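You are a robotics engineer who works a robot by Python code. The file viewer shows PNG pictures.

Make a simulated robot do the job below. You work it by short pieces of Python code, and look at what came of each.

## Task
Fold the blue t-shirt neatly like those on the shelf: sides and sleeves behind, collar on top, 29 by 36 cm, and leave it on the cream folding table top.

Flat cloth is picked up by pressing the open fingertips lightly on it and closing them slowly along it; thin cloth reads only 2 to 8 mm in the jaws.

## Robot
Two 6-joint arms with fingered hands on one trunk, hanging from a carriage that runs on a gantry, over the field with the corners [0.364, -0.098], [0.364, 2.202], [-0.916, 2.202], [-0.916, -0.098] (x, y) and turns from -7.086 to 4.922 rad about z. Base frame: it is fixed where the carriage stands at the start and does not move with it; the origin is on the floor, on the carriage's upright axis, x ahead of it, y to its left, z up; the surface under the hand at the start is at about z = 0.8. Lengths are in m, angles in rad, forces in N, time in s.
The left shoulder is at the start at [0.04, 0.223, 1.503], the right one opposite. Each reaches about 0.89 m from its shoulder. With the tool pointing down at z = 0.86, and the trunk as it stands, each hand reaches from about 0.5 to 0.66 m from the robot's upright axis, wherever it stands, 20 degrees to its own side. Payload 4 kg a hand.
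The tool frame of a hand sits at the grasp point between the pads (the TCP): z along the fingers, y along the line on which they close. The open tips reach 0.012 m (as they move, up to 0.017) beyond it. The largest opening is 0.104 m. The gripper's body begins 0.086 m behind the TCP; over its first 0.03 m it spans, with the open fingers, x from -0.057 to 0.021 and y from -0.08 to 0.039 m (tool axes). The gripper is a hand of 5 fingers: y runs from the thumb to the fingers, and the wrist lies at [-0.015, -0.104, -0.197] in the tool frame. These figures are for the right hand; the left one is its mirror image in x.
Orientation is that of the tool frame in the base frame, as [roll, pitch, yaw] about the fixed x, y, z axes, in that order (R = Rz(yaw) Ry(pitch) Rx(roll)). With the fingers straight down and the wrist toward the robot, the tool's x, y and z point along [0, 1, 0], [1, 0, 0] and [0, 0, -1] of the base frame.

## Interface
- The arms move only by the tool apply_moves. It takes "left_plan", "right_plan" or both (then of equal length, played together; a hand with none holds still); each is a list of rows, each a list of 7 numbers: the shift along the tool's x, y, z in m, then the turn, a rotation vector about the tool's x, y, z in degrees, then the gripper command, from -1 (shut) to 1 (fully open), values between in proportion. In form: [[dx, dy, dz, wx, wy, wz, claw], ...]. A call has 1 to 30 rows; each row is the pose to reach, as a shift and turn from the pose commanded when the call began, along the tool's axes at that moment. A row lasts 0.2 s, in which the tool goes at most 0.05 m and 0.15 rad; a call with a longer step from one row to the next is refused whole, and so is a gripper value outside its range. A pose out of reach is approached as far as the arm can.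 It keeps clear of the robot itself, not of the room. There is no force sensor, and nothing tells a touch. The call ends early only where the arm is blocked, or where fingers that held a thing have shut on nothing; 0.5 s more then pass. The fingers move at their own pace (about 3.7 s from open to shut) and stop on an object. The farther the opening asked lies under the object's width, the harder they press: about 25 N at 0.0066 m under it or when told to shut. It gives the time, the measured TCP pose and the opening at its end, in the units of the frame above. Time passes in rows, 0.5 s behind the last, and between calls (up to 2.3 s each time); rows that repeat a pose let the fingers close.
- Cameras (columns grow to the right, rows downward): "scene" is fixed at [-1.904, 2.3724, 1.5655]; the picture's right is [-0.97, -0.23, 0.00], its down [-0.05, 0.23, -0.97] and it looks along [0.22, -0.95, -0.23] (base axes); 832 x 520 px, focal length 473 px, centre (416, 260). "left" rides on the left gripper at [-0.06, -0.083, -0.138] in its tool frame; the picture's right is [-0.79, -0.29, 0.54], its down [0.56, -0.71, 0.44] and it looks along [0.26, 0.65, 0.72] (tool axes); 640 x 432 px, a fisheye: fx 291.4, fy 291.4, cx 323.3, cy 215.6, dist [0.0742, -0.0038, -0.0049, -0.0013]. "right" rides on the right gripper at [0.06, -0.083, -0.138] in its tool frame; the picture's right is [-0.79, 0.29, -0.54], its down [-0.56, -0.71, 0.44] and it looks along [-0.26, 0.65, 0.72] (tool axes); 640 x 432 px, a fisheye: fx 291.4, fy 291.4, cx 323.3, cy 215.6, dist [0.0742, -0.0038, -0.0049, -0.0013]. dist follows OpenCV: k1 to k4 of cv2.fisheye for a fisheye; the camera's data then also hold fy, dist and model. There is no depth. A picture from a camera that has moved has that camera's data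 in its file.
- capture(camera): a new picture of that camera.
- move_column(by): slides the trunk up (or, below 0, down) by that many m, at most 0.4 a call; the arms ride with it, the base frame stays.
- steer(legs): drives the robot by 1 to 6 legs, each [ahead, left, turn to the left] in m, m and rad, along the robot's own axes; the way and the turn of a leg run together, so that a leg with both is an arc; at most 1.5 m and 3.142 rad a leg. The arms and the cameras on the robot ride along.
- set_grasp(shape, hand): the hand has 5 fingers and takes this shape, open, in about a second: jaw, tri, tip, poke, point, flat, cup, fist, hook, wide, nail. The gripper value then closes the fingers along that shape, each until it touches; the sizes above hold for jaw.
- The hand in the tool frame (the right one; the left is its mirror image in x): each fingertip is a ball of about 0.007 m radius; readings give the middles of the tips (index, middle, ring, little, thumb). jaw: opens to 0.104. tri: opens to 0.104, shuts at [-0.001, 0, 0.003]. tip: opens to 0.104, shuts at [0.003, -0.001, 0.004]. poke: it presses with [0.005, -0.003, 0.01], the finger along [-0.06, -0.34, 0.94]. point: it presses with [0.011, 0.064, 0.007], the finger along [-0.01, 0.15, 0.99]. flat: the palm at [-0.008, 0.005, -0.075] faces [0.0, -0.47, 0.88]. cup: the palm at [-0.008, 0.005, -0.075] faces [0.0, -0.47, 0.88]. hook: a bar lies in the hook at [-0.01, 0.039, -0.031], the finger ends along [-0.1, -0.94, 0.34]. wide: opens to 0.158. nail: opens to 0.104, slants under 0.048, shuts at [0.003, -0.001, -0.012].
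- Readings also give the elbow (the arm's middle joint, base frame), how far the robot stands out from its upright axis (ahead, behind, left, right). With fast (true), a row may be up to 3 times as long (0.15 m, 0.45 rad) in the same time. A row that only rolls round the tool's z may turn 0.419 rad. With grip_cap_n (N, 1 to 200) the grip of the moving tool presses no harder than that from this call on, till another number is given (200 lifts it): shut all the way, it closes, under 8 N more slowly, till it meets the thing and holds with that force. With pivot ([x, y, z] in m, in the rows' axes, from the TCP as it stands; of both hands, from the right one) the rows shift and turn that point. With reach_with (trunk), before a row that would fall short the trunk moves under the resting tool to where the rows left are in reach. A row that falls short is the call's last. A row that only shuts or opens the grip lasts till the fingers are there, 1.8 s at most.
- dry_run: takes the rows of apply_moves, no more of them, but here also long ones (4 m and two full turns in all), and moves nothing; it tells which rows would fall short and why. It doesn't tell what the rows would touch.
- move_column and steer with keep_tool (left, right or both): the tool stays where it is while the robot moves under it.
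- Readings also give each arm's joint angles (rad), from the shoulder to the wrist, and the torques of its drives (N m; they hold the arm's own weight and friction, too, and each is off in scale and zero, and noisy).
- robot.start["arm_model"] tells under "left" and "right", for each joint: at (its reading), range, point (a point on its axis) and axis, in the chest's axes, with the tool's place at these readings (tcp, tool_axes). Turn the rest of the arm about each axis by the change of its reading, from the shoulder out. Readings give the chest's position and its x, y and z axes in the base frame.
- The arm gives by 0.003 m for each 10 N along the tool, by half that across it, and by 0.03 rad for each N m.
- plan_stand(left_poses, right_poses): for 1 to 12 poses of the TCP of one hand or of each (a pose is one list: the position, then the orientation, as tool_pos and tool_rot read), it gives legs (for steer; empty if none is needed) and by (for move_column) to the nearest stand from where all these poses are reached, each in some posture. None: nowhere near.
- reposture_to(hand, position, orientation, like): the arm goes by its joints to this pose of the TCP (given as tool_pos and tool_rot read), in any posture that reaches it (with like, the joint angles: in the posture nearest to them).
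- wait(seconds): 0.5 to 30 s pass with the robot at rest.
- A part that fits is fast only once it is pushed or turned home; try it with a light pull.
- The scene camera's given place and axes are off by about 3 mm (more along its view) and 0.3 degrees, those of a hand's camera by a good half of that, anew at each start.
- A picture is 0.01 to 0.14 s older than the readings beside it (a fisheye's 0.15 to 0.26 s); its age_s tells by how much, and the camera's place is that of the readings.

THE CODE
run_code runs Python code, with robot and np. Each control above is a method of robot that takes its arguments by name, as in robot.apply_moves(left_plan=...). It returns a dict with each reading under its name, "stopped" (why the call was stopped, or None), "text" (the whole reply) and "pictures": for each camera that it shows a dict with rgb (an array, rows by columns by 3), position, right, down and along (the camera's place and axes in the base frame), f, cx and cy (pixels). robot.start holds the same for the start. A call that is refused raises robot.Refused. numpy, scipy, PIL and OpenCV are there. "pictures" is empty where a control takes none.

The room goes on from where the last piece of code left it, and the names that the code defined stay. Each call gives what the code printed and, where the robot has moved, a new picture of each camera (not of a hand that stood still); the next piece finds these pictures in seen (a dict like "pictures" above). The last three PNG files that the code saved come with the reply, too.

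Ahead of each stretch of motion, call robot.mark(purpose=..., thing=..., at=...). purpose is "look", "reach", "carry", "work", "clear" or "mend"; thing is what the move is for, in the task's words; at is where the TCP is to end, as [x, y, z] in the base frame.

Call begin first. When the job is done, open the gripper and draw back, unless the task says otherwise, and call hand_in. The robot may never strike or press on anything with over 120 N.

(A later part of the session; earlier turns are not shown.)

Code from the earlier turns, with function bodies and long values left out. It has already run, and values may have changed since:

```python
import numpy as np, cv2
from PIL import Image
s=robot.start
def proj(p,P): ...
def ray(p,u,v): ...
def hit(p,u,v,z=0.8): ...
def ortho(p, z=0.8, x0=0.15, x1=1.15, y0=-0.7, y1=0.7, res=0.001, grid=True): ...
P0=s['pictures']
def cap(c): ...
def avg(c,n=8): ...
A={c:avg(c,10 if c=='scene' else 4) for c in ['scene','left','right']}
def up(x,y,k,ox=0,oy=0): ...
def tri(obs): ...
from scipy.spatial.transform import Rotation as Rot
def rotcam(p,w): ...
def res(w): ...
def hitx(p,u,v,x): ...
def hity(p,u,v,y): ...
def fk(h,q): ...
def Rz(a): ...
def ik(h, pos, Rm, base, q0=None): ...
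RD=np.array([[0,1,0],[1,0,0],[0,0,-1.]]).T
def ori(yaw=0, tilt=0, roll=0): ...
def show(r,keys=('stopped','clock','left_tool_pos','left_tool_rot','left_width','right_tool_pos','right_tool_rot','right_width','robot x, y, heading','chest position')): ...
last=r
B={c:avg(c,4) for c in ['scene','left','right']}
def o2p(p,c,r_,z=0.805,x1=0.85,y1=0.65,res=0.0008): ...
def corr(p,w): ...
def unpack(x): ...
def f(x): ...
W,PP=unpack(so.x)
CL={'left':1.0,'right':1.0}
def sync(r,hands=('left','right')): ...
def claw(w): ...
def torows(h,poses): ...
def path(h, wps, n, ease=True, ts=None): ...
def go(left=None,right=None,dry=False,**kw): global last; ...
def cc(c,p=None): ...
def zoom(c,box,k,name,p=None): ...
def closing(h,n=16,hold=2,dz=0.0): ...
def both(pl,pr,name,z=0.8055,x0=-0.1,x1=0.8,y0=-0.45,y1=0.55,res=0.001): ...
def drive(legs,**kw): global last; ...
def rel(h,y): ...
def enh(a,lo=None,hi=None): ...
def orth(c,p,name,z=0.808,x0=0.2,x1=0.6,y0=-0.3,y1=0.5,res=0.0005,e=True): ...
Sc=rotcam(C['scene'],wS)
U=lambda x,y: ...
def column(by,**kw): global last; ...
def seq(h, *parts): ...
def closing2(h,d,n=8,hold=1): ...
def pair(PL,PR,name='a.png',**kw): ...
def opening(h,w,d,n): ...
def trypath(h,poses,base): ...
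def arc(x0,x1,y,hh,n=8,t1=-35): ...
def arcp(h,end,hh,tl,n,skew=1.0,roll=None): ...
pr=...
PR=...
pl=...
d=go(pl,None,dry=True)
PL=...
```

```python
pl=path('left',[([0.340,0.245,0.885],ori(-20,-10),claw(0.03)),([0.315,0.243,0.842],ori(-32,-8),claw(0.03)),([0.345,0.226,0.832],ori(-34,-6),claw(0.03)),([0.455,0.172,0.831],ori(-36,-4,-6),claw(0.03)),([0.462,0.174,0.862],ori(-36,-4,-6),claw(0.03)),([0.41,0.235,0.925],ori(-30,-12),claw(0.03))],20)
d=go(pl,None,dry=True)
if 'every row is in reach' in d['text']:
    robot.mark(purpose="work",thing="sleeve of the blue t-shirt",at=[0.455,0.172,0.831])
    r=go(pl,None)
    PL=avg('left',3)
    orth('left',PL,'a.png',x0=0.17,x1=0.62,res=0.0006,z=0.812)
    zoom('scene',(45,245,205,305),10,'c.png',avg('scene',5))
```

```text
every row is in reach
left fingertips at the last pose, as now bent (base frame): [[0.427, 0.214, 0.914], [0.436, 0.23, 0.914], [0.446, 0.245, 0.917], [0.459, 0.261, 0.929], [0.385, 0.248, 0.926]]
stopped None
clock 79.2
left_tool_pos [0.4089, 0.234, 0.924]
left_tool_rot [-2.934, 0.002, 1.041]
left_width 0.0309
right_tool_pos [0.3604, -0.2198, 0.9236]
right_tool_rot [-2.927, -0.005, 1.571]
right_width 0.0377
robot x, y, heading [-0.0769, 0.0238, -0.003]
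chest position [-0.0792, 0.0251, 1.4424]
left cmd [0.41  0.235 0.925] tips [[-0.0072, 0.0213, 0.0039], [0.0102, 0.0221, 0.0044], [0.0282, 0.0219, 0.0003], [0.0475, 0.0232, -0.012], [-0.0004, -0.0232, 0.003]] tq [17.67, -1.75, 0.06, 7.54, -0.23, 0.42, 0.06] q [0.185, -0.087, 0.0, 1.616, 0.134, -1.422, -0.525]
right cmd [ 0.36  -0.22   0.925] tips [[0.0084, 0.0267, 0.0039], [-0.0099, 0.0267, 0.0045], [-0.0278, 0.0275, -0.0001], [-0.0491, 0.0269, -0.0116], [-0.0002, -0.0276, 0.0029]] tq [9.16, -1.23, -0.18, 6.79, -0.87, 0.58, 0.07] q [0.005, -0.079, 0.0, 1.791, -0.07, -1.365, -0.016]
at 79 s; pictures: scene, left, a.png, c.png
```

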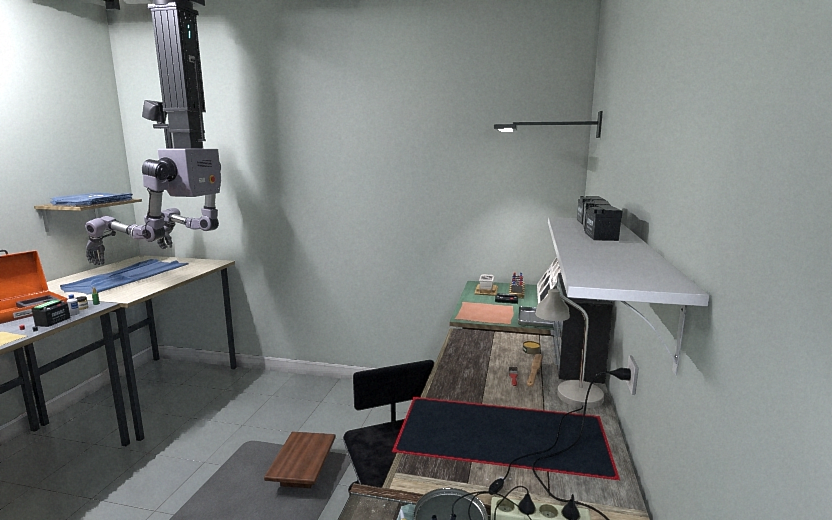

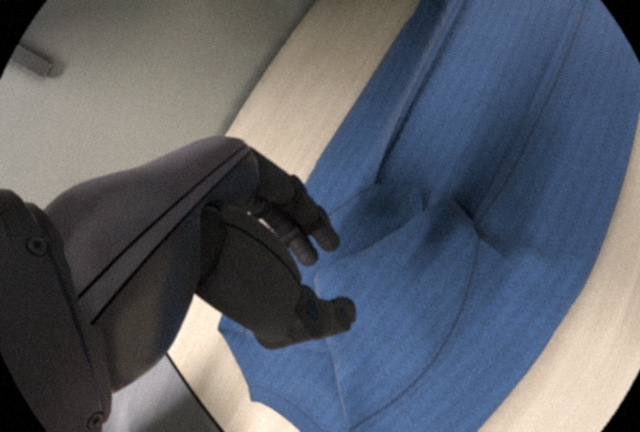

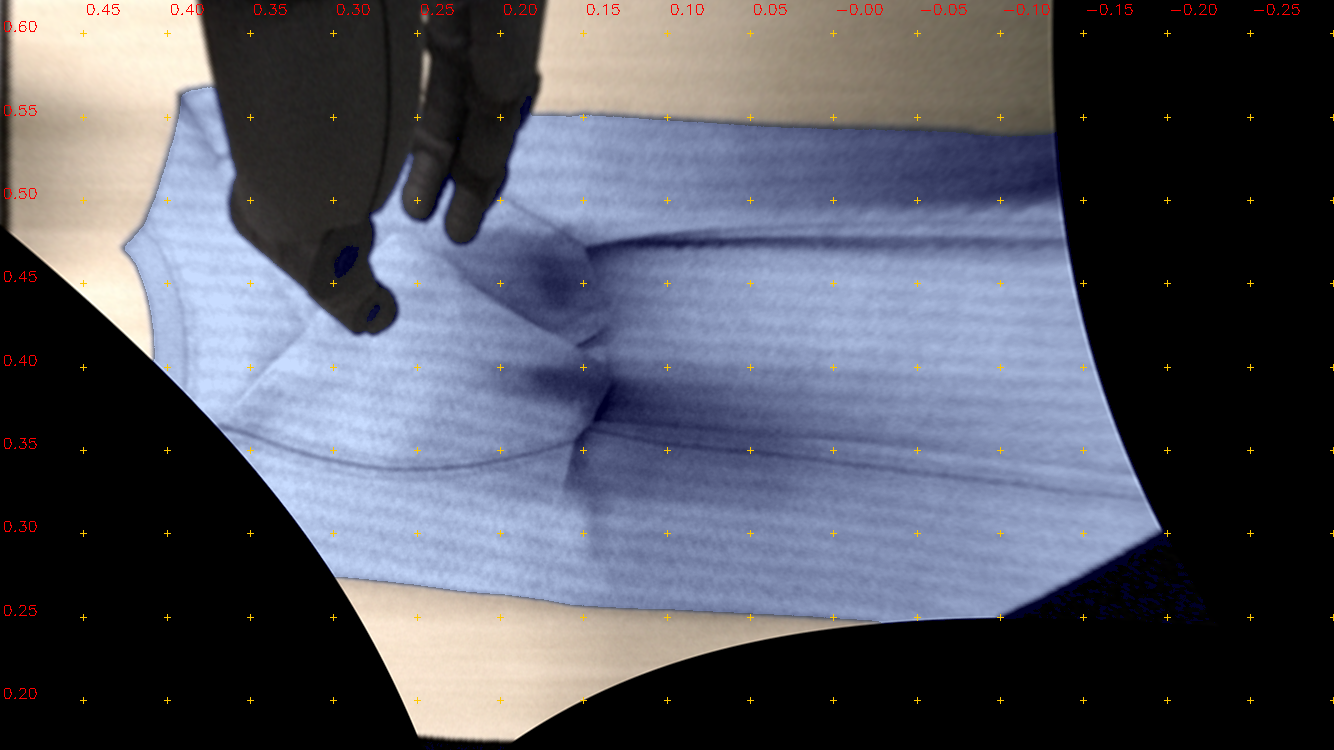

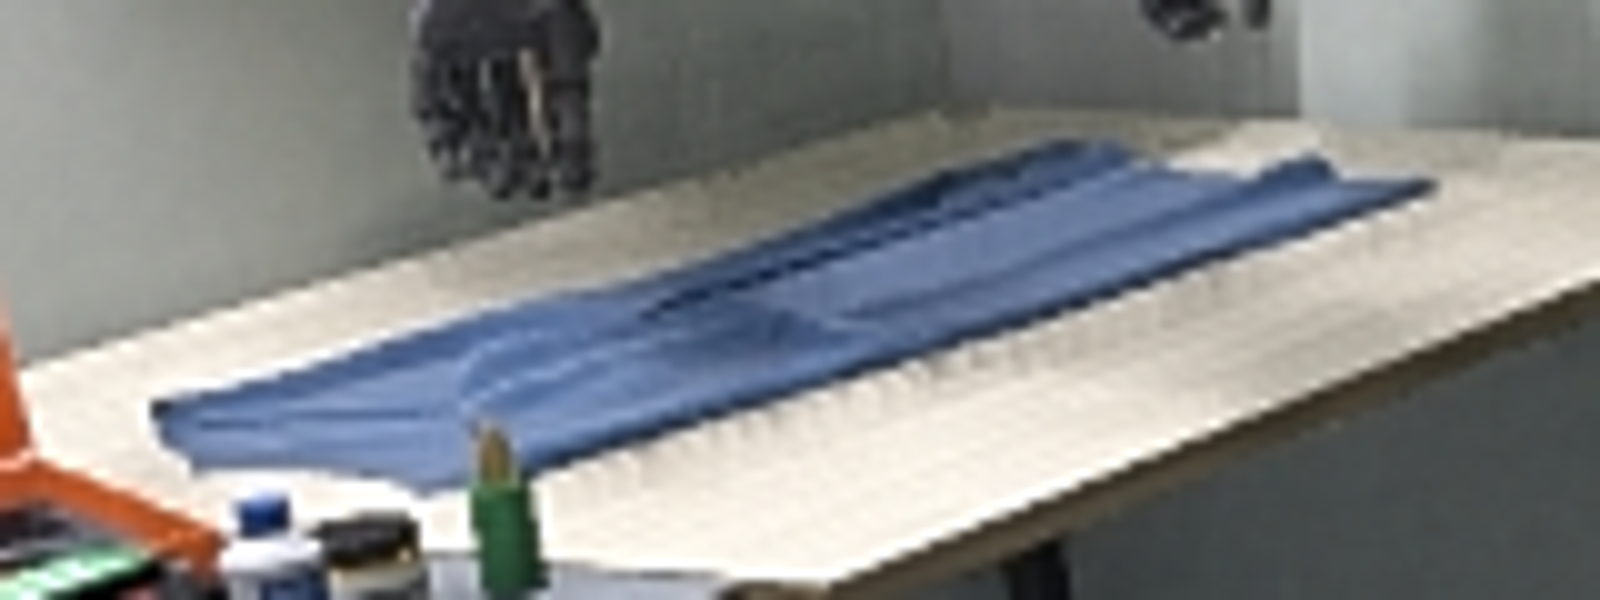

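```python
def camat(h,pos,rpy):
    p0=P0[h]; t0=np.array(s[h+'_tool_pos']); R0=Rot.from_euler('xyz',s[h+'_tool_rot']).as_matrix()
    R=Rot.from_euler('xyz',rpy).as_matrix(); Q=R@R0.T; q=dict(p0)
    q['position']=np.array(pos)+Q@(p0['position']-t0)
    for k in('right','down','along'): q[k]=Q@p0[k]
    return corr(q,W[h])
l5=camat('left',[0.2363,0.3255,0.8254],[3.142,-0.002,1.573]); l58=camat('left',[0.0818,0.2715,0.902],[-3.08,-0.003,1.578]); l60=camat('left',[0.0629,0.2698,0.8135],[-3.142,0.003,1.569])
l20=camat('left',[0.1078,0.3283,1.2015],[3.14,-0.002,1.573]); l23=camat('left',[-0.146,0.3777,1.2013],[-3.142,-0.002,1.569]); l29=camat('left',[-0.1893,0.3777,0.9119],[-2.885,0.002,1.564])
r20=camat('right',[0.1095,-0.2872,1.1994],[3.141,0,1.574]); r23=camat('right',[-0.1466,-0.2374,1.1993],[3.141,0,1.572])
print('lid top near corner',tri([(l5,(52,82)),(l58,(95,87)),(l60,(76,65)),(l23,(247,106)),(Sc,up(220,485,6,0,170))]))
print('box front near corner',tri([(l20,(303,342)),(Sc,up(400,765,6,0,170))]))
print('shelf front-left bottom',tri([(l20,(283,28)),(Sc,up(780,425,14,25,180))]))
print('shelf front-right bottom',tri([(r20,(340,10)),(r23,(386,9)),(Sc,up(850,188,6,0,170))]))
# wall corner line: vertical line seen from several places
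def vline(obs):
    M=[];b=[]
    for p,uv in obs:
        d=ray(p,*uv); n=np.array([d[1],-d[0]]); n/=np.linalg.norm(n); M.append(n); b.append(n@p['position'][:2])
    return np.linalg.lstsq(np.array(M),np.array(b),rcond=None)[0]
print('wall corner',vline([(cc('right',A['right']),up(1400,130,2.5)),(cc('right',B['right']),(480,38)),(Sc,up(812,250,6,0,170))]))
print('bottle top',tri([(l20,(343,372)),(Sc,up(575,805,6,0,170))]),hity(Sc,*up(567,710,6,0,170),0.6))
```

```text
lid top near corner (array([0.52554214, 0.5031387 , 1.04045744]), [np.float64(0.0045), np.float64(0.0024), np.float64(0.0068), np.float64(0.0097), np.float64(0.0067)])
box front near corner (array([0.23284471, 0.60763039, 0.8423586 ]), [np.float64(0.0134), np.float64(0.0134)])
shelf front-left bottom (array([0.46885592, 0.26253311, 1.22336718]), [np.float64(0.0001), np.float64(0.0001)])
shelf front-right bottom (array([ 0.47464647, -0.17655175,  1.22397052]), [np.float64(0.001), np.float64(0.0003), np.float64(0.0008)])
wall corner [ 0.77923071 -0.43377587]
bottle top (array([0.14178041, 0.55172956, 0.8025175 ]), [np.float64(0.0022), np.float64(0.0022)]) [0.08295449 0.6        0.90349186]
at 79 s; pictures: none, as the robot has not moved
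```

```python
def ori2(h,head,yaw_in=0,tilt=0,roll_out=0):
    sg=1 if h=='left' else -1
    return Rz(np.radians(head-sg*yaw_in))@Rot.from_euler('x',-sg*roll_out,degrees=True).as_matrix()@Rot.from_euler('y',-tilt,degrees=True).as_matrix()@RD
print(ori2('left',0,0,0,20)[:,2])
for cz in (1.442,1.50):
  print('chest',cz)
  for name,d_,z,opts in (('start',0.25,0.815,[(30,0,8),(40,0,8),(45,0,10)]),('start',0.35,0.815,[(25,0,8),(35,0,8)]),('start',0.45,0.815,[(15,0,8),(25,0,8)]),
                       ('apex',0.42,1.08,[(20,20,25),(30,30,20),(10,15,30)]),('apex',0.50,1.08,[(20,20,20),(10,15,25)]),
                       ('end',0.55,0.84,[(0,-25,15),(0,-15,15),(10,-15,15)]),('end',0.60,0.84,[(0,-15,15),(0,0,15),(0,-5,20)])):
    for o in opts:
        q,e,P=ik('left',[d_,0.11,z],ori2('left',0,*o),[0,0,0,cz]); print('  ',name,d_,o,round(e,3),q.round(2),'wrist',P[5].round(2),'elbow',P[3].round(2))
```

```text
[ 0.         -0.34202014 -0.93969262]
chest 1.442
   start 0.25 (30, 0, 8) 0.0 [-0.53 -0.27  0.    1.88  0.33 -0.93 -0.82] wrist [0.18 0.2  1.01] elbow [-0.1   0.13  1.14]
   start 0.25 (40, 0, 8) 0.0 [-0.49 -0.23  0.    1.87  0.41 -1.05 -0.94] wrist [0.2  0.21 1.01] elbow [-0.09  0.14  1.13]
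   start 0.25 (45, 0, 10) 0.0 [-0.45 -0.19  0.    1.86  0.47 -1.13 -0.98] wrist [0.21 0.22 1.01] elbow [-0.08  0.16  1.12]
   start 0.35 (25, 0, 8) 0.0 [-0.28 -0.26  0.    1.7   0.23 -0.92 -0.62] wrist [0.27 0.19 1.01] elbow [-0.02  0.14  1.11]
   start 0.35 (35, 0, 8) 0.0 [-0.24 -0.21  0.    1.69  0.34 -1.03 -0.77] wrist [0.29 0.2  1.01] elbow [-0.01  0.15  1.11]
   start 0.45 (15, 0, 8) 0.0 [-0.03 -0.25  0.    1.43  0.08 -0.82 -0.34] wrist [0.36 0.18 1.01] elbow [0.06 0.14 1.11]
   start 0.45 (25, 0, 8) 0.0 [ 0.01 -0.21  0.    1.42  0.23 -0.91 -0.54] wrist [0.37 0.19 1.01] elbow [0.07 0.15 1.11]
   apex 0.42 (20, 20, 25) 0.0 [-0.2  -0.23  0.    2.34  0.44 -1.31 -0.18] wrist [0.29 0.24 1.21] elbow [0.   0.14 1.11]
   apex 0.42 (30, 30, 20) 0.0 [-0.26 -0.11  0.    2.33  0.66 -1.14 -0.35] wrist [0.28 0.25 1.19] elbow [-0.02  0.18  1.1 ]
   apex 0.42 (10, 15, 30) 0.0 [-0.2  -0.31  0.    2.34  0.32 -1.33 -0.05] wrist [0.29 0.23 1.21] elbow [0.01 0.12 1.11]
   apex 0.5 (20, 20, 20) 0.0 [ 0.03 -0.23  0.    2.12  0.35 -1.28 -0.2 ] wrist [0.37 0.23 1.22] elbow [0.08 0.14 1.11]
   apex 0.5 (10, 15, 25) 0.0 [ 0.03 -0.29  0.    2.11  0.22 -1.3  -0.05] wrist [0.36 0.22 1.22] elbow [0.08 0.12 1.11]
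   end 0.55 (0, -25, 15) 0.0 [ 0.56 -0.17  0.    0.76  0.1  -1.09  0.07] wrist [0.54 0.18 1.05] elbow [0.25 0.16 1.17]
   end 0.55 (0, -15, 15) 0.0 [ 0.4  -0.19  0.    0.99  0.06 -1.    0.07] wrist [0.5  0.18 1.05] elbow [0.2  0.16 1.14]
   end 0.55 (10, -15, 15) 0.0 [ 0.45 -0.17  0.    0.94  0.16 -1.04 -0.13] wrist [0.51 0.19 1.05] elbow [0.21 0.16 1.15]
   end 0.6 (0, -15, 15) 0.0 [ 0.64 -0.17  0.    0.6   0.11 -0.84  0.07] wrist [0.55 0.18 1.05] elbow [0.27 0.17 1.19]
   end 0.6 (0, 0, 15) 0.0 [ 0.41 -0.2   0.    0.9   0.03 -0.65  0.09] wrist [0.5  0.18 1.03] elbow [0.2  0.16 1.14]
   end 0.6 (0, -5, 20) 0.0 [ 0.47 -0.15  0.    0.84  0.21 -0.75  0.02] wrist [0.51 0.19 1.03] elbow [0.22 0.17 1.15]
chest 1.5
   start 0.25 (30, 0, 8) 0.0 [-0.45 -0.21  0.    1.65  0.42 -0.77 -0.86] wrist [0.18 0.2  1.01] elbow [-0.08  0.15  1.18]
   start 0.25 (40, 0, 8) 0.0 [-0.42 -0.18  0.    1.64  0.49 -0.89 -1.  ] wrist [0.2  0.21 1.01] elbow [-0.07  0.16  1.18]
   start 0.25 (45, 0, 10) 0.0 [-0.38 -0.15  0.    1.62  0.54 -0.98 -1.06] wrist [0.21 0.22 1.01] elbow [-0.06  0.17  1.17]
   start 0.35 (25, 0, 8) 0.0 [-0.21 -0.21  0.    1.46  0.31 -0.75 -0.66] wrist [0.27 0.19 1.01] elbow [-0.    0.15  1.16]
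   start 0.35 (35, 0, 8) 0.0 [-0.17 -0.17  0.    1.45  0.42 -0.86 -0.84] wrist [0.29 0.2  1.01] elbow [0.01 0.16 1.16]
   start 0.45 (15, 0, 8) 0.0 [ 0.05 -0.21  0.    1.16  0.15 -0.62 -0.37] wrist [0.36 0.18 1.01] elbow [0.09 0.15 1.17]
   start 0.45 (25, 0, 8) 0.0 [ 0.08 -0.17  0.    1.16  0.32 -0.72 -0.61] wrist [0.37 0.19 1.01] elbow [0.1  0.16 1.16]
   apex 0.42 (20, 20, 25) 0.0 [-0.26 -0.18  0.    2.2   0.51 -1.13 -0.25] wrist [0.29 0.24 1.21] elbow [-0.02  0.16  1.16]
   apex 0.42 (30, 30, 20) 0.0 [-0.3  -0.08  0.    2.18  0.75 -0.98 -0.47] wrist [0.28 0.25 1.19] elbow [-0.03  0.2   1.16]
   apex 0.42 (10, 15, 30) 0.0 [-0.26 -0.24  0.    2.2   0.39 -1.14 -0.1 ] wrist [0.29 0.23 1.21] elbow [-0.02  0.14  1.17]
   apex 0.5 (20, 20, 20) 0.0 [-0.03 -0.19  0.    1.99  0.41 -1.11 -0.27] wrist [0.37 0.23 1.22] elbow [0.06 0.16 1.16]
   apex 0.5 (10, 15, 25) 0.0 [-0.03 -0.24  0.    1.99  0.28 -1.12 -0.09] wrist [0.36 0.22 1.22] elbow [0.06 0.14 1.17]
   end 0.55 (0, -25, 15) 0.009 [ 0.75 -0.16  0.    0.21  0.17 -0.71  0.01] wrist [0.53 0.18 1.06] elbow [0.29 0.17 1.27]
   end 0.55 (0, -15, 15) 0.0 [ 0.52 -0.17  0.    0.59  0.12 -0.72  0.03] wrist [0.5  0.18 1.05] elbow [0.24 0.17 1.22]
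   end 0.55 (10, -15, 15) 0.0 [ 0.61 -0.15  0.    0.45  0.25 -0.73 -0.22] wrist [0.51 0.19 1.05] elbow [0.26 0.17 1.24]
   end 0.6 (0, -15, 15) 0.02 [ 0.75 -0.16  0.    0.21  0.16 -0.51  0.02] wrist [0.53 0.18 1.06] elbow [0.29 0.17 1.27]
   end 0.6 (0, 0, 15) 0.0 [ 0.63 -0.17  0.    0.33  0.14 -0.29  0.02] wrist [0.5  0.18 1.03] elbow [0.26 0.17 1.24]
   end 0.6 (0, -5, 20) 0.006 [ 0.71 -0.13  0.    0.24  0.43 -0.38 -0.2 ] wrist [0.51 0.19 1.03] elbow [0.28 0.18 1.26]
at 79 s; pictures: none, as the robot has not moved
```

```python
def probe(d_,z,o,cz=1.4424,lat=0.11):
    b=np.array([-0.0792,0.0251,0]); a={}
    for h,sg in(('left',1),('right',-1)):
        tgt=b+np.array([d_,sg*lat,z+1.4424-cz]); R=ori2(h,0,*o)
        via=tgt+np.array([0,sg*0.12,0])
        a[h+'_plan']=torows(h,[(via,R,0),(tgt,R,0)])
    try: t=robot.dry_run(**a)['text']
    except robot.Refused as e: return 'refused '+str(e)
    q=ik('left',[d_,lat,z],ori2('left',0,*o),[0,0,0,cz])[0]
    return 'q0 %.2f q1 %.2f el %.2f '%(q[0],q[1],q[3])+' | '.join(l[:130] for l in t.split('\n') if 'fingertips' not in l)
for d_,z,o in ((0.25,0.815,(45,0,10)),(0.30,0.815,(40,0,8)),(0.35,0.815,(25,0,8)),(0.35,0.815,(35,0,8)),(0.45,0.815,(25,0,8)),(0.45,0.815,(15,0,8)),(0.42,1.08,(20,20,25)),(0.42,1.08,(30,30,20)),(0.5,1.08,(20,20,20)),(0.5,1.08,(25,25,22)),(0.55,0.84,(0,-25,15)),(0.55,0.84,(0,-15,15)),(0.6,0.84,(0,-15,15)),(0.6,0.84,(0,0,15)),(0.6,0.84,(0,-5,20))):
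    print(d_,z,o,probe(d_,z,o))
```

```text
0.25 0.815 (45, 0, 10) q0 -0.45 q1 -0.19 el 1.86 every row is in reach
0.3 0.815 (40, 0, 8) q0 -0.35 q1 -0.21 el 1.78 left hand would fall short: row 2 (row 2: the arm would meet the robot's body; short by 0.007 m and 0.0 rad; another posture of th | right hand would fall short: row 2 (row 2: the arm would meet the robot's body; short by 0.006 m and 0.0 rad; another posture of t
0.35 0.815 (25, 0, 8) q0 -0.27 q1 -0.26 el 1.69 left hand would fall short: row 2 (row 2: the arm would meet the robot's body; short by 0.022 m and 0.0 rad; another posture of th | right hand would fall short: row 2 (row 2: the arm would meet the robot's body; short by 0.021 m and 0.0 rad; another posture of t
0.35 0.815 (35, 0, 8) q0 -0.23 q1 -0.21 el 1.68 left hand would fall short: row 2 (row 2: the arm would meet the robot's body; short by 0.006 m and 0.0 rad; another posture of th | right hand would fall short: row 2 (row 2: the arm would meet the robot's body; short by 0.005 m and 0.0 rad; another posture of t
0.45 0.815 (25, 0, 8) q0 0.01 q1 -0.21 el 1.42 left hand would fall short: row 2 (row 2: the arm would meet the robot's body; short by 0.005 m and 0.0 rad; another posture of th
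0.45 0.815 (15, 0, 8) q0 -0.02 q1 -0.25 el 1.43 left hand would fall short: row 2 (row 2: the arm would meet the robot's body; short by 0.022 m and 0.0 rad; another posture of th | right hand would fall short: row 2 (row 2: the arm would meet the robot's body; short by 0.02 m and 0.0 rad; another posture of th
0.42 1.08 (20, 20, 25) q0 -0.20 q1 -0.23 el 2.34 left hand would fall short: row 2 (row 2: the arm would meet the robot's body; short by 0.006 m and 0.0 rad; the last pose is in r | right hand would fall short: row 2 (row 2: the arm would meet the robot's body; short by 0.005 m and 0.0 rad; the last pose is in 
0.42 1.08 (30, 30, 20) q0 -0.26 q1 -0.11 el 2.33 every row is in reach
0.5 1.08 (20, 20, 20) q0 0.02 q1 -0.23 el 2.12 left hand would fall short: row 2 (row 2: the arm would meet the robot's body; short by 0.007 m and 0.0 rad; another posture of th | right hand would fall short: row 2 (row 2: the arm would meet the robot's body; short by 0.005 m and 0.0 rad; another posture of t
0.5 1.08 (25, 25, 22) q0 -0.00 q1 -0.14 el 2.11 every row is in reach
0.55 0.84 (0, -25, 15) q0 0.56 q1 -0.17 el 0.76 every row is in reach
0.55 0.84 (0, -15, 15) q0 0.40 q1 -0.19 el 0.99 every row is in reach
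0.6 0.84 (0, -15, 15) q0 0.64 q1 -0.17 el 0.59 every row is in reach
0.6 0.84 (0, 0, 15) q0 0.41 q1 -0.20 el 0.90 every row is in reach
0.6 0.84 (0, -5, 20) q0 0.47 q1 -0.15 el 0.84 every row is in reach
at 79 s; pictures: scene
```

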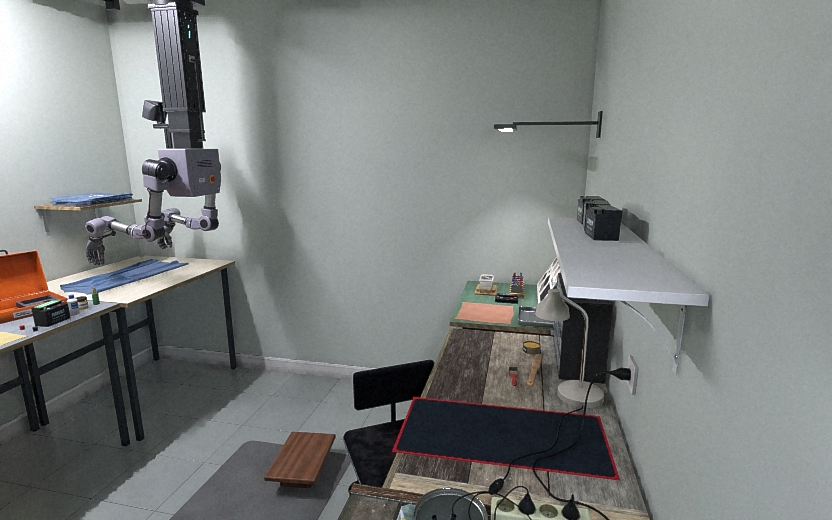

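```python
sync(last)
pl=path('left',[([0.36,0.298,0.86],ori(-14,0),claw(0.075)),([0.357,0.30,0.815],ori(-10,2),claw(0.085))],10)
pr=path('right',[([0.33,-0.192,0.86],ori(16,-2),claw(0.075)),([0.327,-0.19,0.812],ori(20,0),claw(0.085))],10)
d=go(pl,pr,dry=True)
if 'every row is in reach' in d['text']:
    robot.mark(purpose="reach",thing="blue t-shirt",at=[0.357,0.30,0.816])
    r=go(pl,pr)
    E0={'left':avg('left',2),'right':avg('right',2)}
```

```text
every row is in reach
left fingertips at the last pose, as now bent (base frame): [[0.377, 0.289, 0.811], [0.38, 0.306, 0.811], [0.383, 0.323, 0.814], [0.387, 0.343, 0.827], [0.334, 0.304, 0.811]]
right fingertips at the last pose, as now bent (base frame): [[0.349, -0.174, 0.808], [0.356, -0.191, 0.808], [0.363, -0.207, 0.812], [0.369, -0.228, 0.825], [0.3, -0.2, 0.809]]
stopped None
clock 81.7
left_tool_pos [0.3586, 0.2997, 0.8166]
left_tool_rot [3.107, 0.003, 1.394]
left_width 0.0799
right_tool_pos [0.3291, -0.1906, 0.8142]
right_tool_rot [-3.138, 0.007, 1.915]
right_width 0.0839
robot x, y, heading [-0.0769, 0.0238, -0.003]
chest position [-0.0785, 0.0252, 1.4426]
left cmd [0.357 0.3   0.815] tips [[-0.01, 0.0466, 0.0042], [0.0104, 0.0477, 0.0042], [0.0299, 0.0478, 0.0009], [0.0535, 0.0453, -0.0131], [-0.0003, -0.0467, 0.0029]] tq [7.3, -0.22, 0.41, 6.65, -0.48, 0.26, 0.05] q [-0.112, 0.063, 0.0, 1.527, 0.234, -0.75, -0.265]
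right cmd [ 0.327 -0.19   0.812] tips [[0.0102, 0.0496, 0.004], [-0.0104, 0.0486, 0.0042], [-0.0297, 0.0485, -0.0004], [-0.0524, 0.0448, -0.0136], [0.0004, -0.048, 0.0041]] tq [3.94, -0.65, -0.53, 4.66, -0.66, 0.03, 0.01] q [-0.164, -0.052, 0.0, 1.602, 0.215, -0.843, -0.463]
at 82 s; pictures: scene, right, left
```

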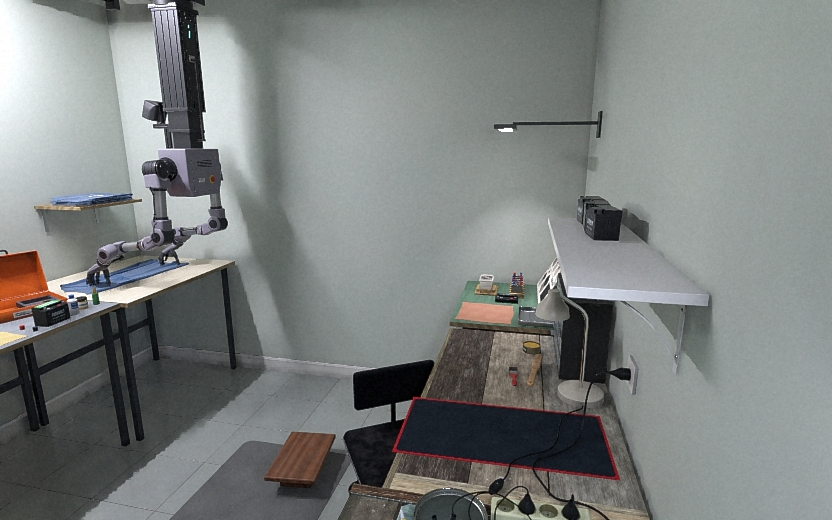

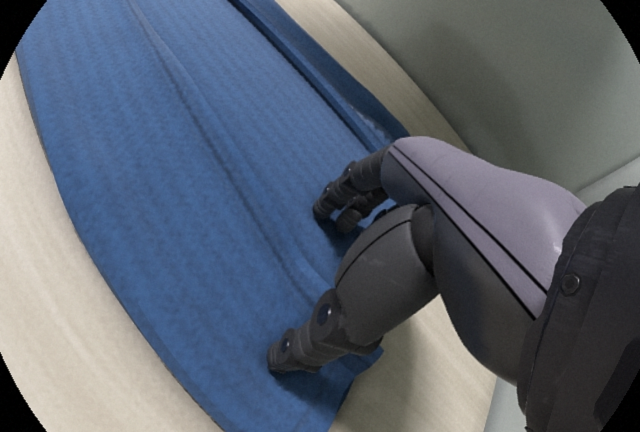

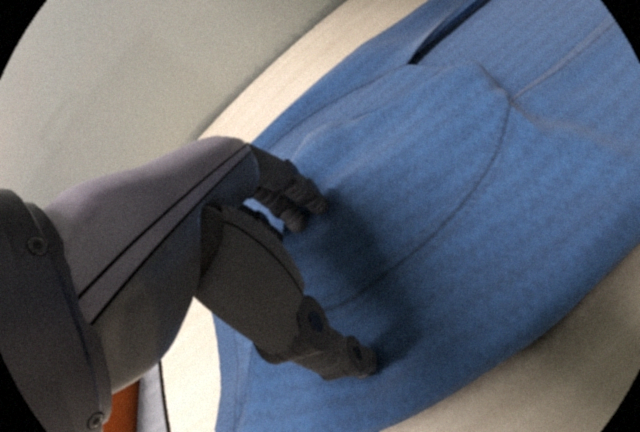

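```python
L0,R0_=np.array([0.357,0.30,0.8145]),np.array([0.327,-0.19,0.812])
L1,R1_=np.array([0.119,0.3305,0.8145]),np.array([0.115,-0.160,0.812])
def dragto(t,n):
    return path('left',[(L0+(L1-L0)*t,ori(-10+3*t,2),CL['left'])],n),path('right',[(R0_+(R1_-R0_)*t,ori(20+3*t,0),CL['right'])],n)
print(robot.dry_run(**{k:torows(h,p) for k,h,p in zip(('left_plan','right_plan'),('left','right'),dragto(1,12))})['text'].split('\n')[0])
robot.mark(purpose="carry",thing="blue t-shirt",at=L1.tolist())
r=go(*dragto(0.22,4))
PL,PR=avg('left',2),avg('right',2)
Image.fromarray(np.vstack([np.hstack([E0['left']['rgb'],PL['rgb']]),np.hstack([E0['right']['rgb'],PR['rgb']])])).save('a.png')
```

```text
every row is in reach
stopped None
clock 83.6
left_tool_pos [0.3074, 0.3056, 0.8166]
left_tool_rot [3.103, 0.002, 1.414]
left_width 0.0659
right_tool_pos [0.284, -0.1849, 0.8145]
right_tool_rot [-3.14, 0.007, 1.925]
right_width 0.0755
robot x, y, heading [-0.0769, 0.0238, -0.003]
chest position [-0.0785, 0.025, 1.4423]
left cmd [0.3046 0.3067 0.8145] tips [[-0.0084, 0.0413, 0.0043], [0.0096, 0.0425, 0.0037], [0.0281, 0.0371, 0.0006], [0.0515, 0.0363, -0.0118], [0.0001, -0.0389, 0.0026]] tq [3.18, 0.13, 0.12, 5.94, -0.38, 0.19, -0.03] q [-0.262, 0.08, 0.0, 1.655, 0.227, -0.721, -0.229]
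right cmd [ 0.2804 -0.1834  0.812 ] tips [[0.0079, 0.0429, 0.0046], [-0.0098, 0.0439, 0.0039], [-0.0284, 0.0376, 0.0], [-0.0512, 0.0384, -0.0119], [-0.0004, -0.0429, 0.0036]] tq [1.57, -1.32, -0.41, 4.01, -0.44, -0.1, 0.08] q [-0.29, -0.072, 0.0, 1.712, 0.216, -0.831, -0.494]
at 85 s; pictures: scene, right, left, a.png
```

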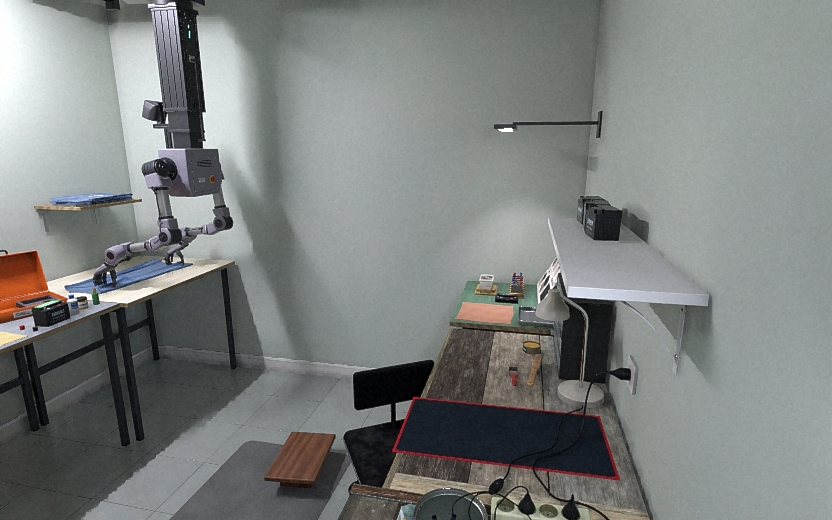

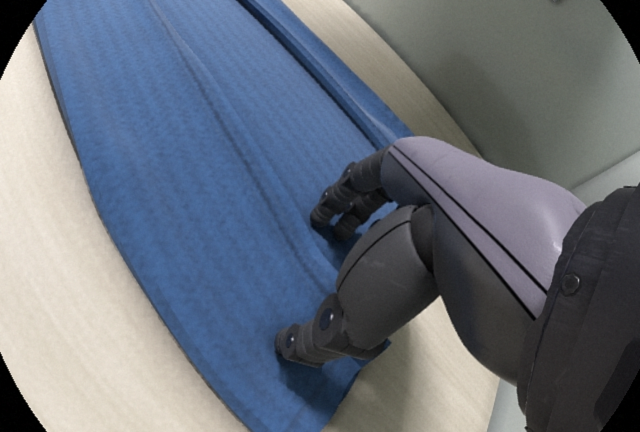

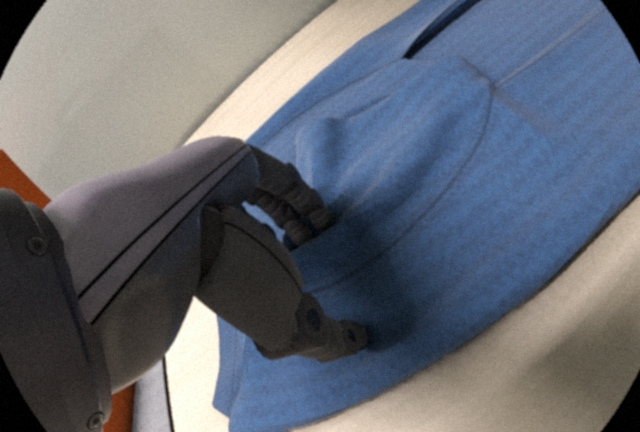

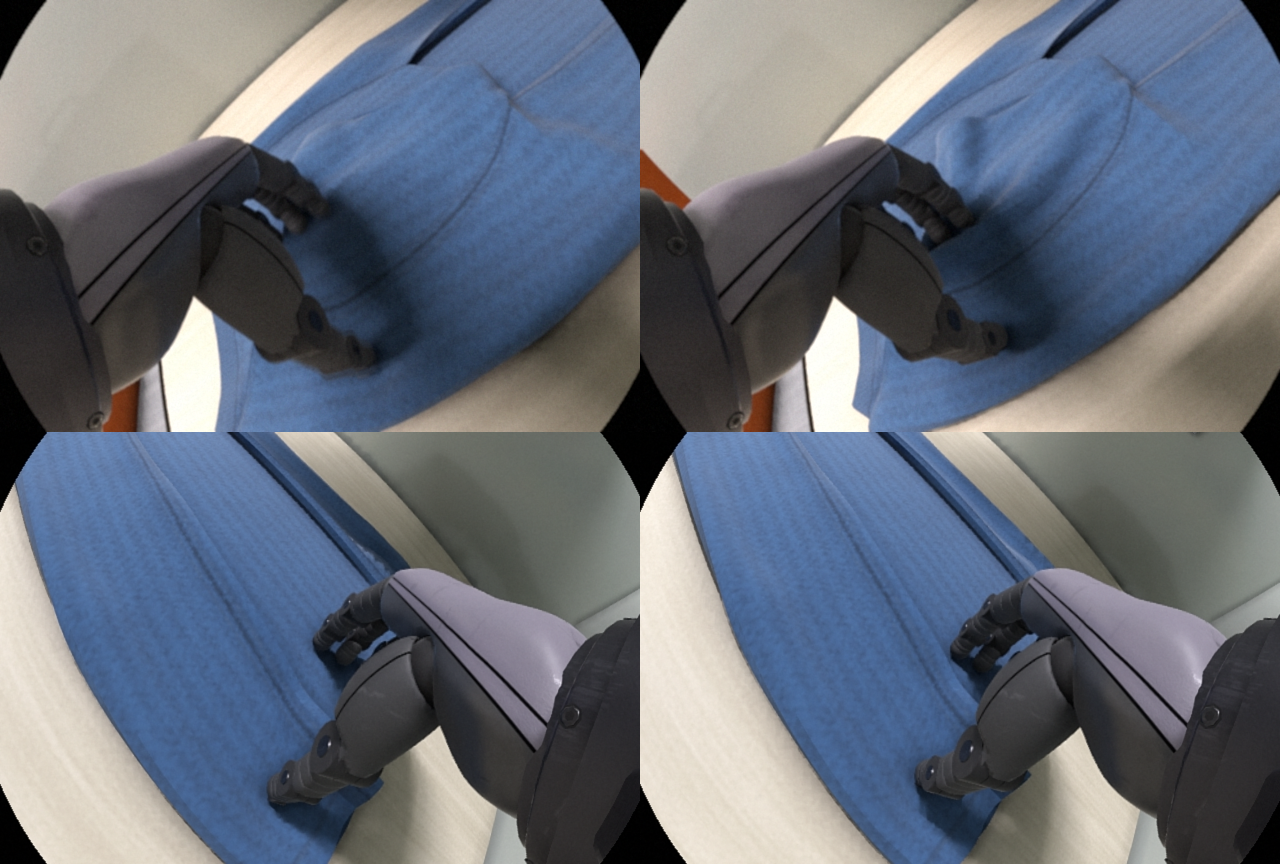

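```python
pair(PL,PR,x0=0.12,x1=0.58,res=0.0006,z=0.812)
zoom('scene',(45,245,225,305),9,'c.png',avg('scene',5))
```

```text
at 85 s; pictures: a.png, c.png
```

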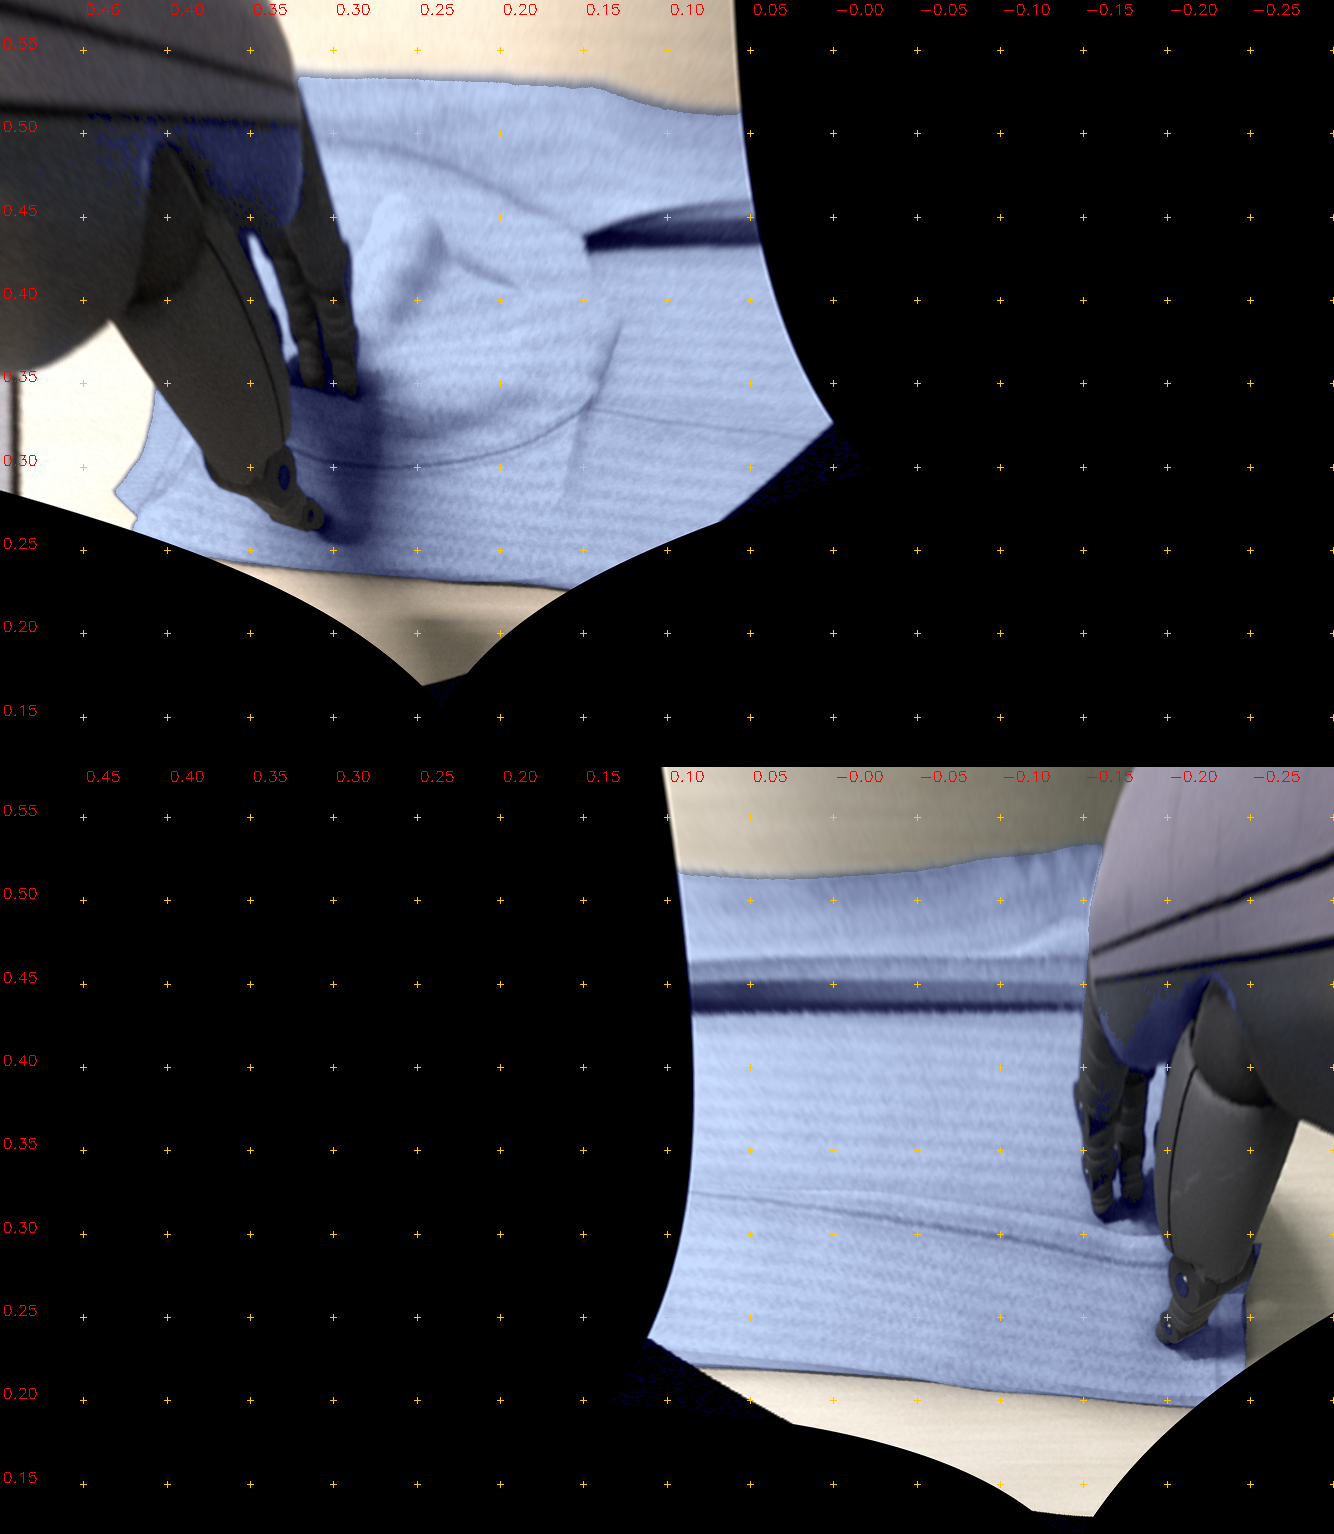

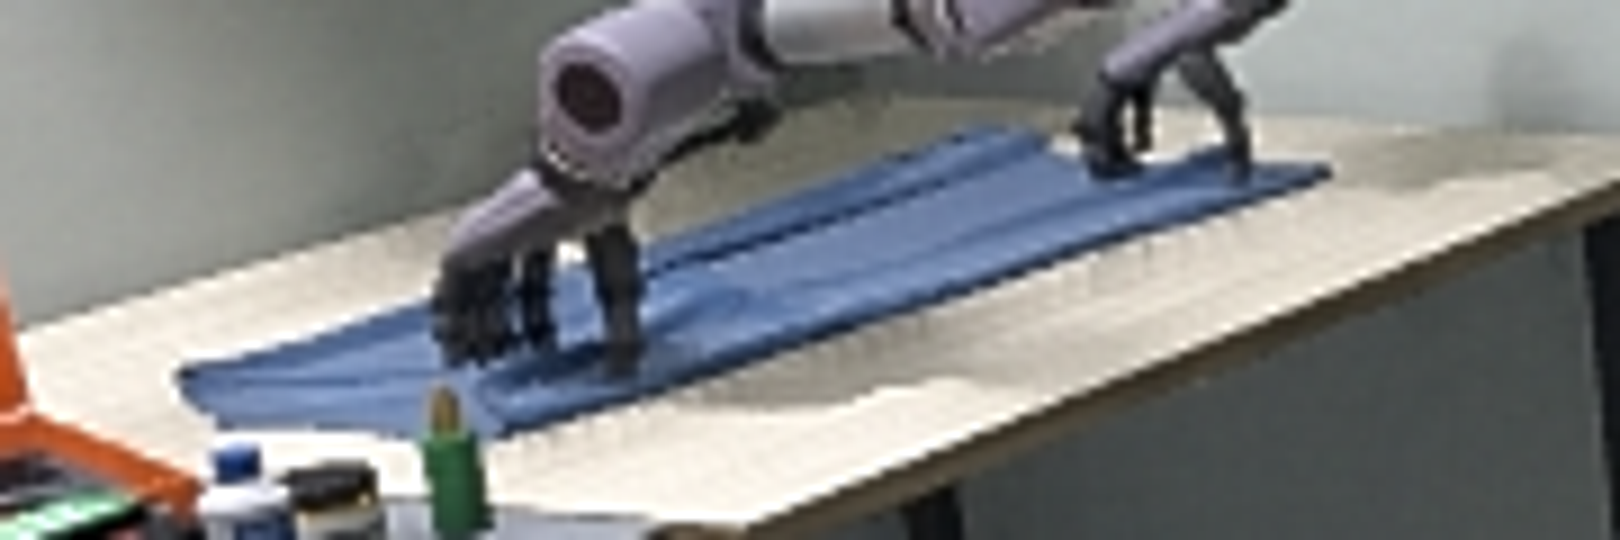

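```python
pl=path('left',[(L0+(L1-L0)*0.35,ori(-9,2),claw(0.097)),(L1,ori(-7,2),claw(0.097))],12)
pr=path('right',[(R0_+(R1_-R0_)*0.35+[0,0,0.0004],ori(21,0),claw(0.093)),(R1_+[0,0,0.0004],ori(23,0),claw(0.093))],12)
r=go(pl,pr)
PL,PR=avg('left',2),avg('right',2)
pair(PL,PR,x0=-0.03,x1=0.43,res=0.0006,z=0.812)
zoom('scene',(65,245,245,310),9,'c.png',avg('scene',5))
```

```text
stopped None
clock 88.2
left_tool_pos [0.1195, 0.3298, 0.815]
left_tool_rot [3.108, -0.003, 1.449]
left_width 0.096
right_tool_pos [0.1172, -0.1609, 0.8145]
right_tool_rot [-3.136, 0.005, 1.972]
right_width 0.0773
robot x, y, heading [-0.0769, 0.0238, -0.003]
chest position [-0.0788, 0.0249, 1.4424]
left cmd [0.119  0.3305 0.8145] tips [[-0.0108, 0.0557, 0.004], [0.0103, 0.0557, 0.0043], [0.0307, 0.0559, 0.0008], [0.0537, 0.0531, -0.0171], [-0.0007, -0.0567, 0.0021]] tq [-6.06, 0.8, -0.06, 6.45, -0.47, 0.63, -0.02] q [-0.77, 0.171, 0.0, 1.883, 0.227, -0.435, -0.134]
right cmd [ 0.115  -0.16    0.8124] tips [[0.0099, 0.0441, 0.0031], [-0.0105, 0.0493, 0.004], [-0.03, 0.0414, -0.0002], [-0.0521, 0.0414, -0.0119], [0.0003, -0.0414, 0.0041]] tq [-4.86, -1.29, -0.54, 3.74, -0.47, -0.17, 0.04] q [-0.726, -0.157, 0.0, 1.96, 0.304, -0.688, -0.723]
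at 88 s; pictures: scene, right, left, a.png, c.png
```

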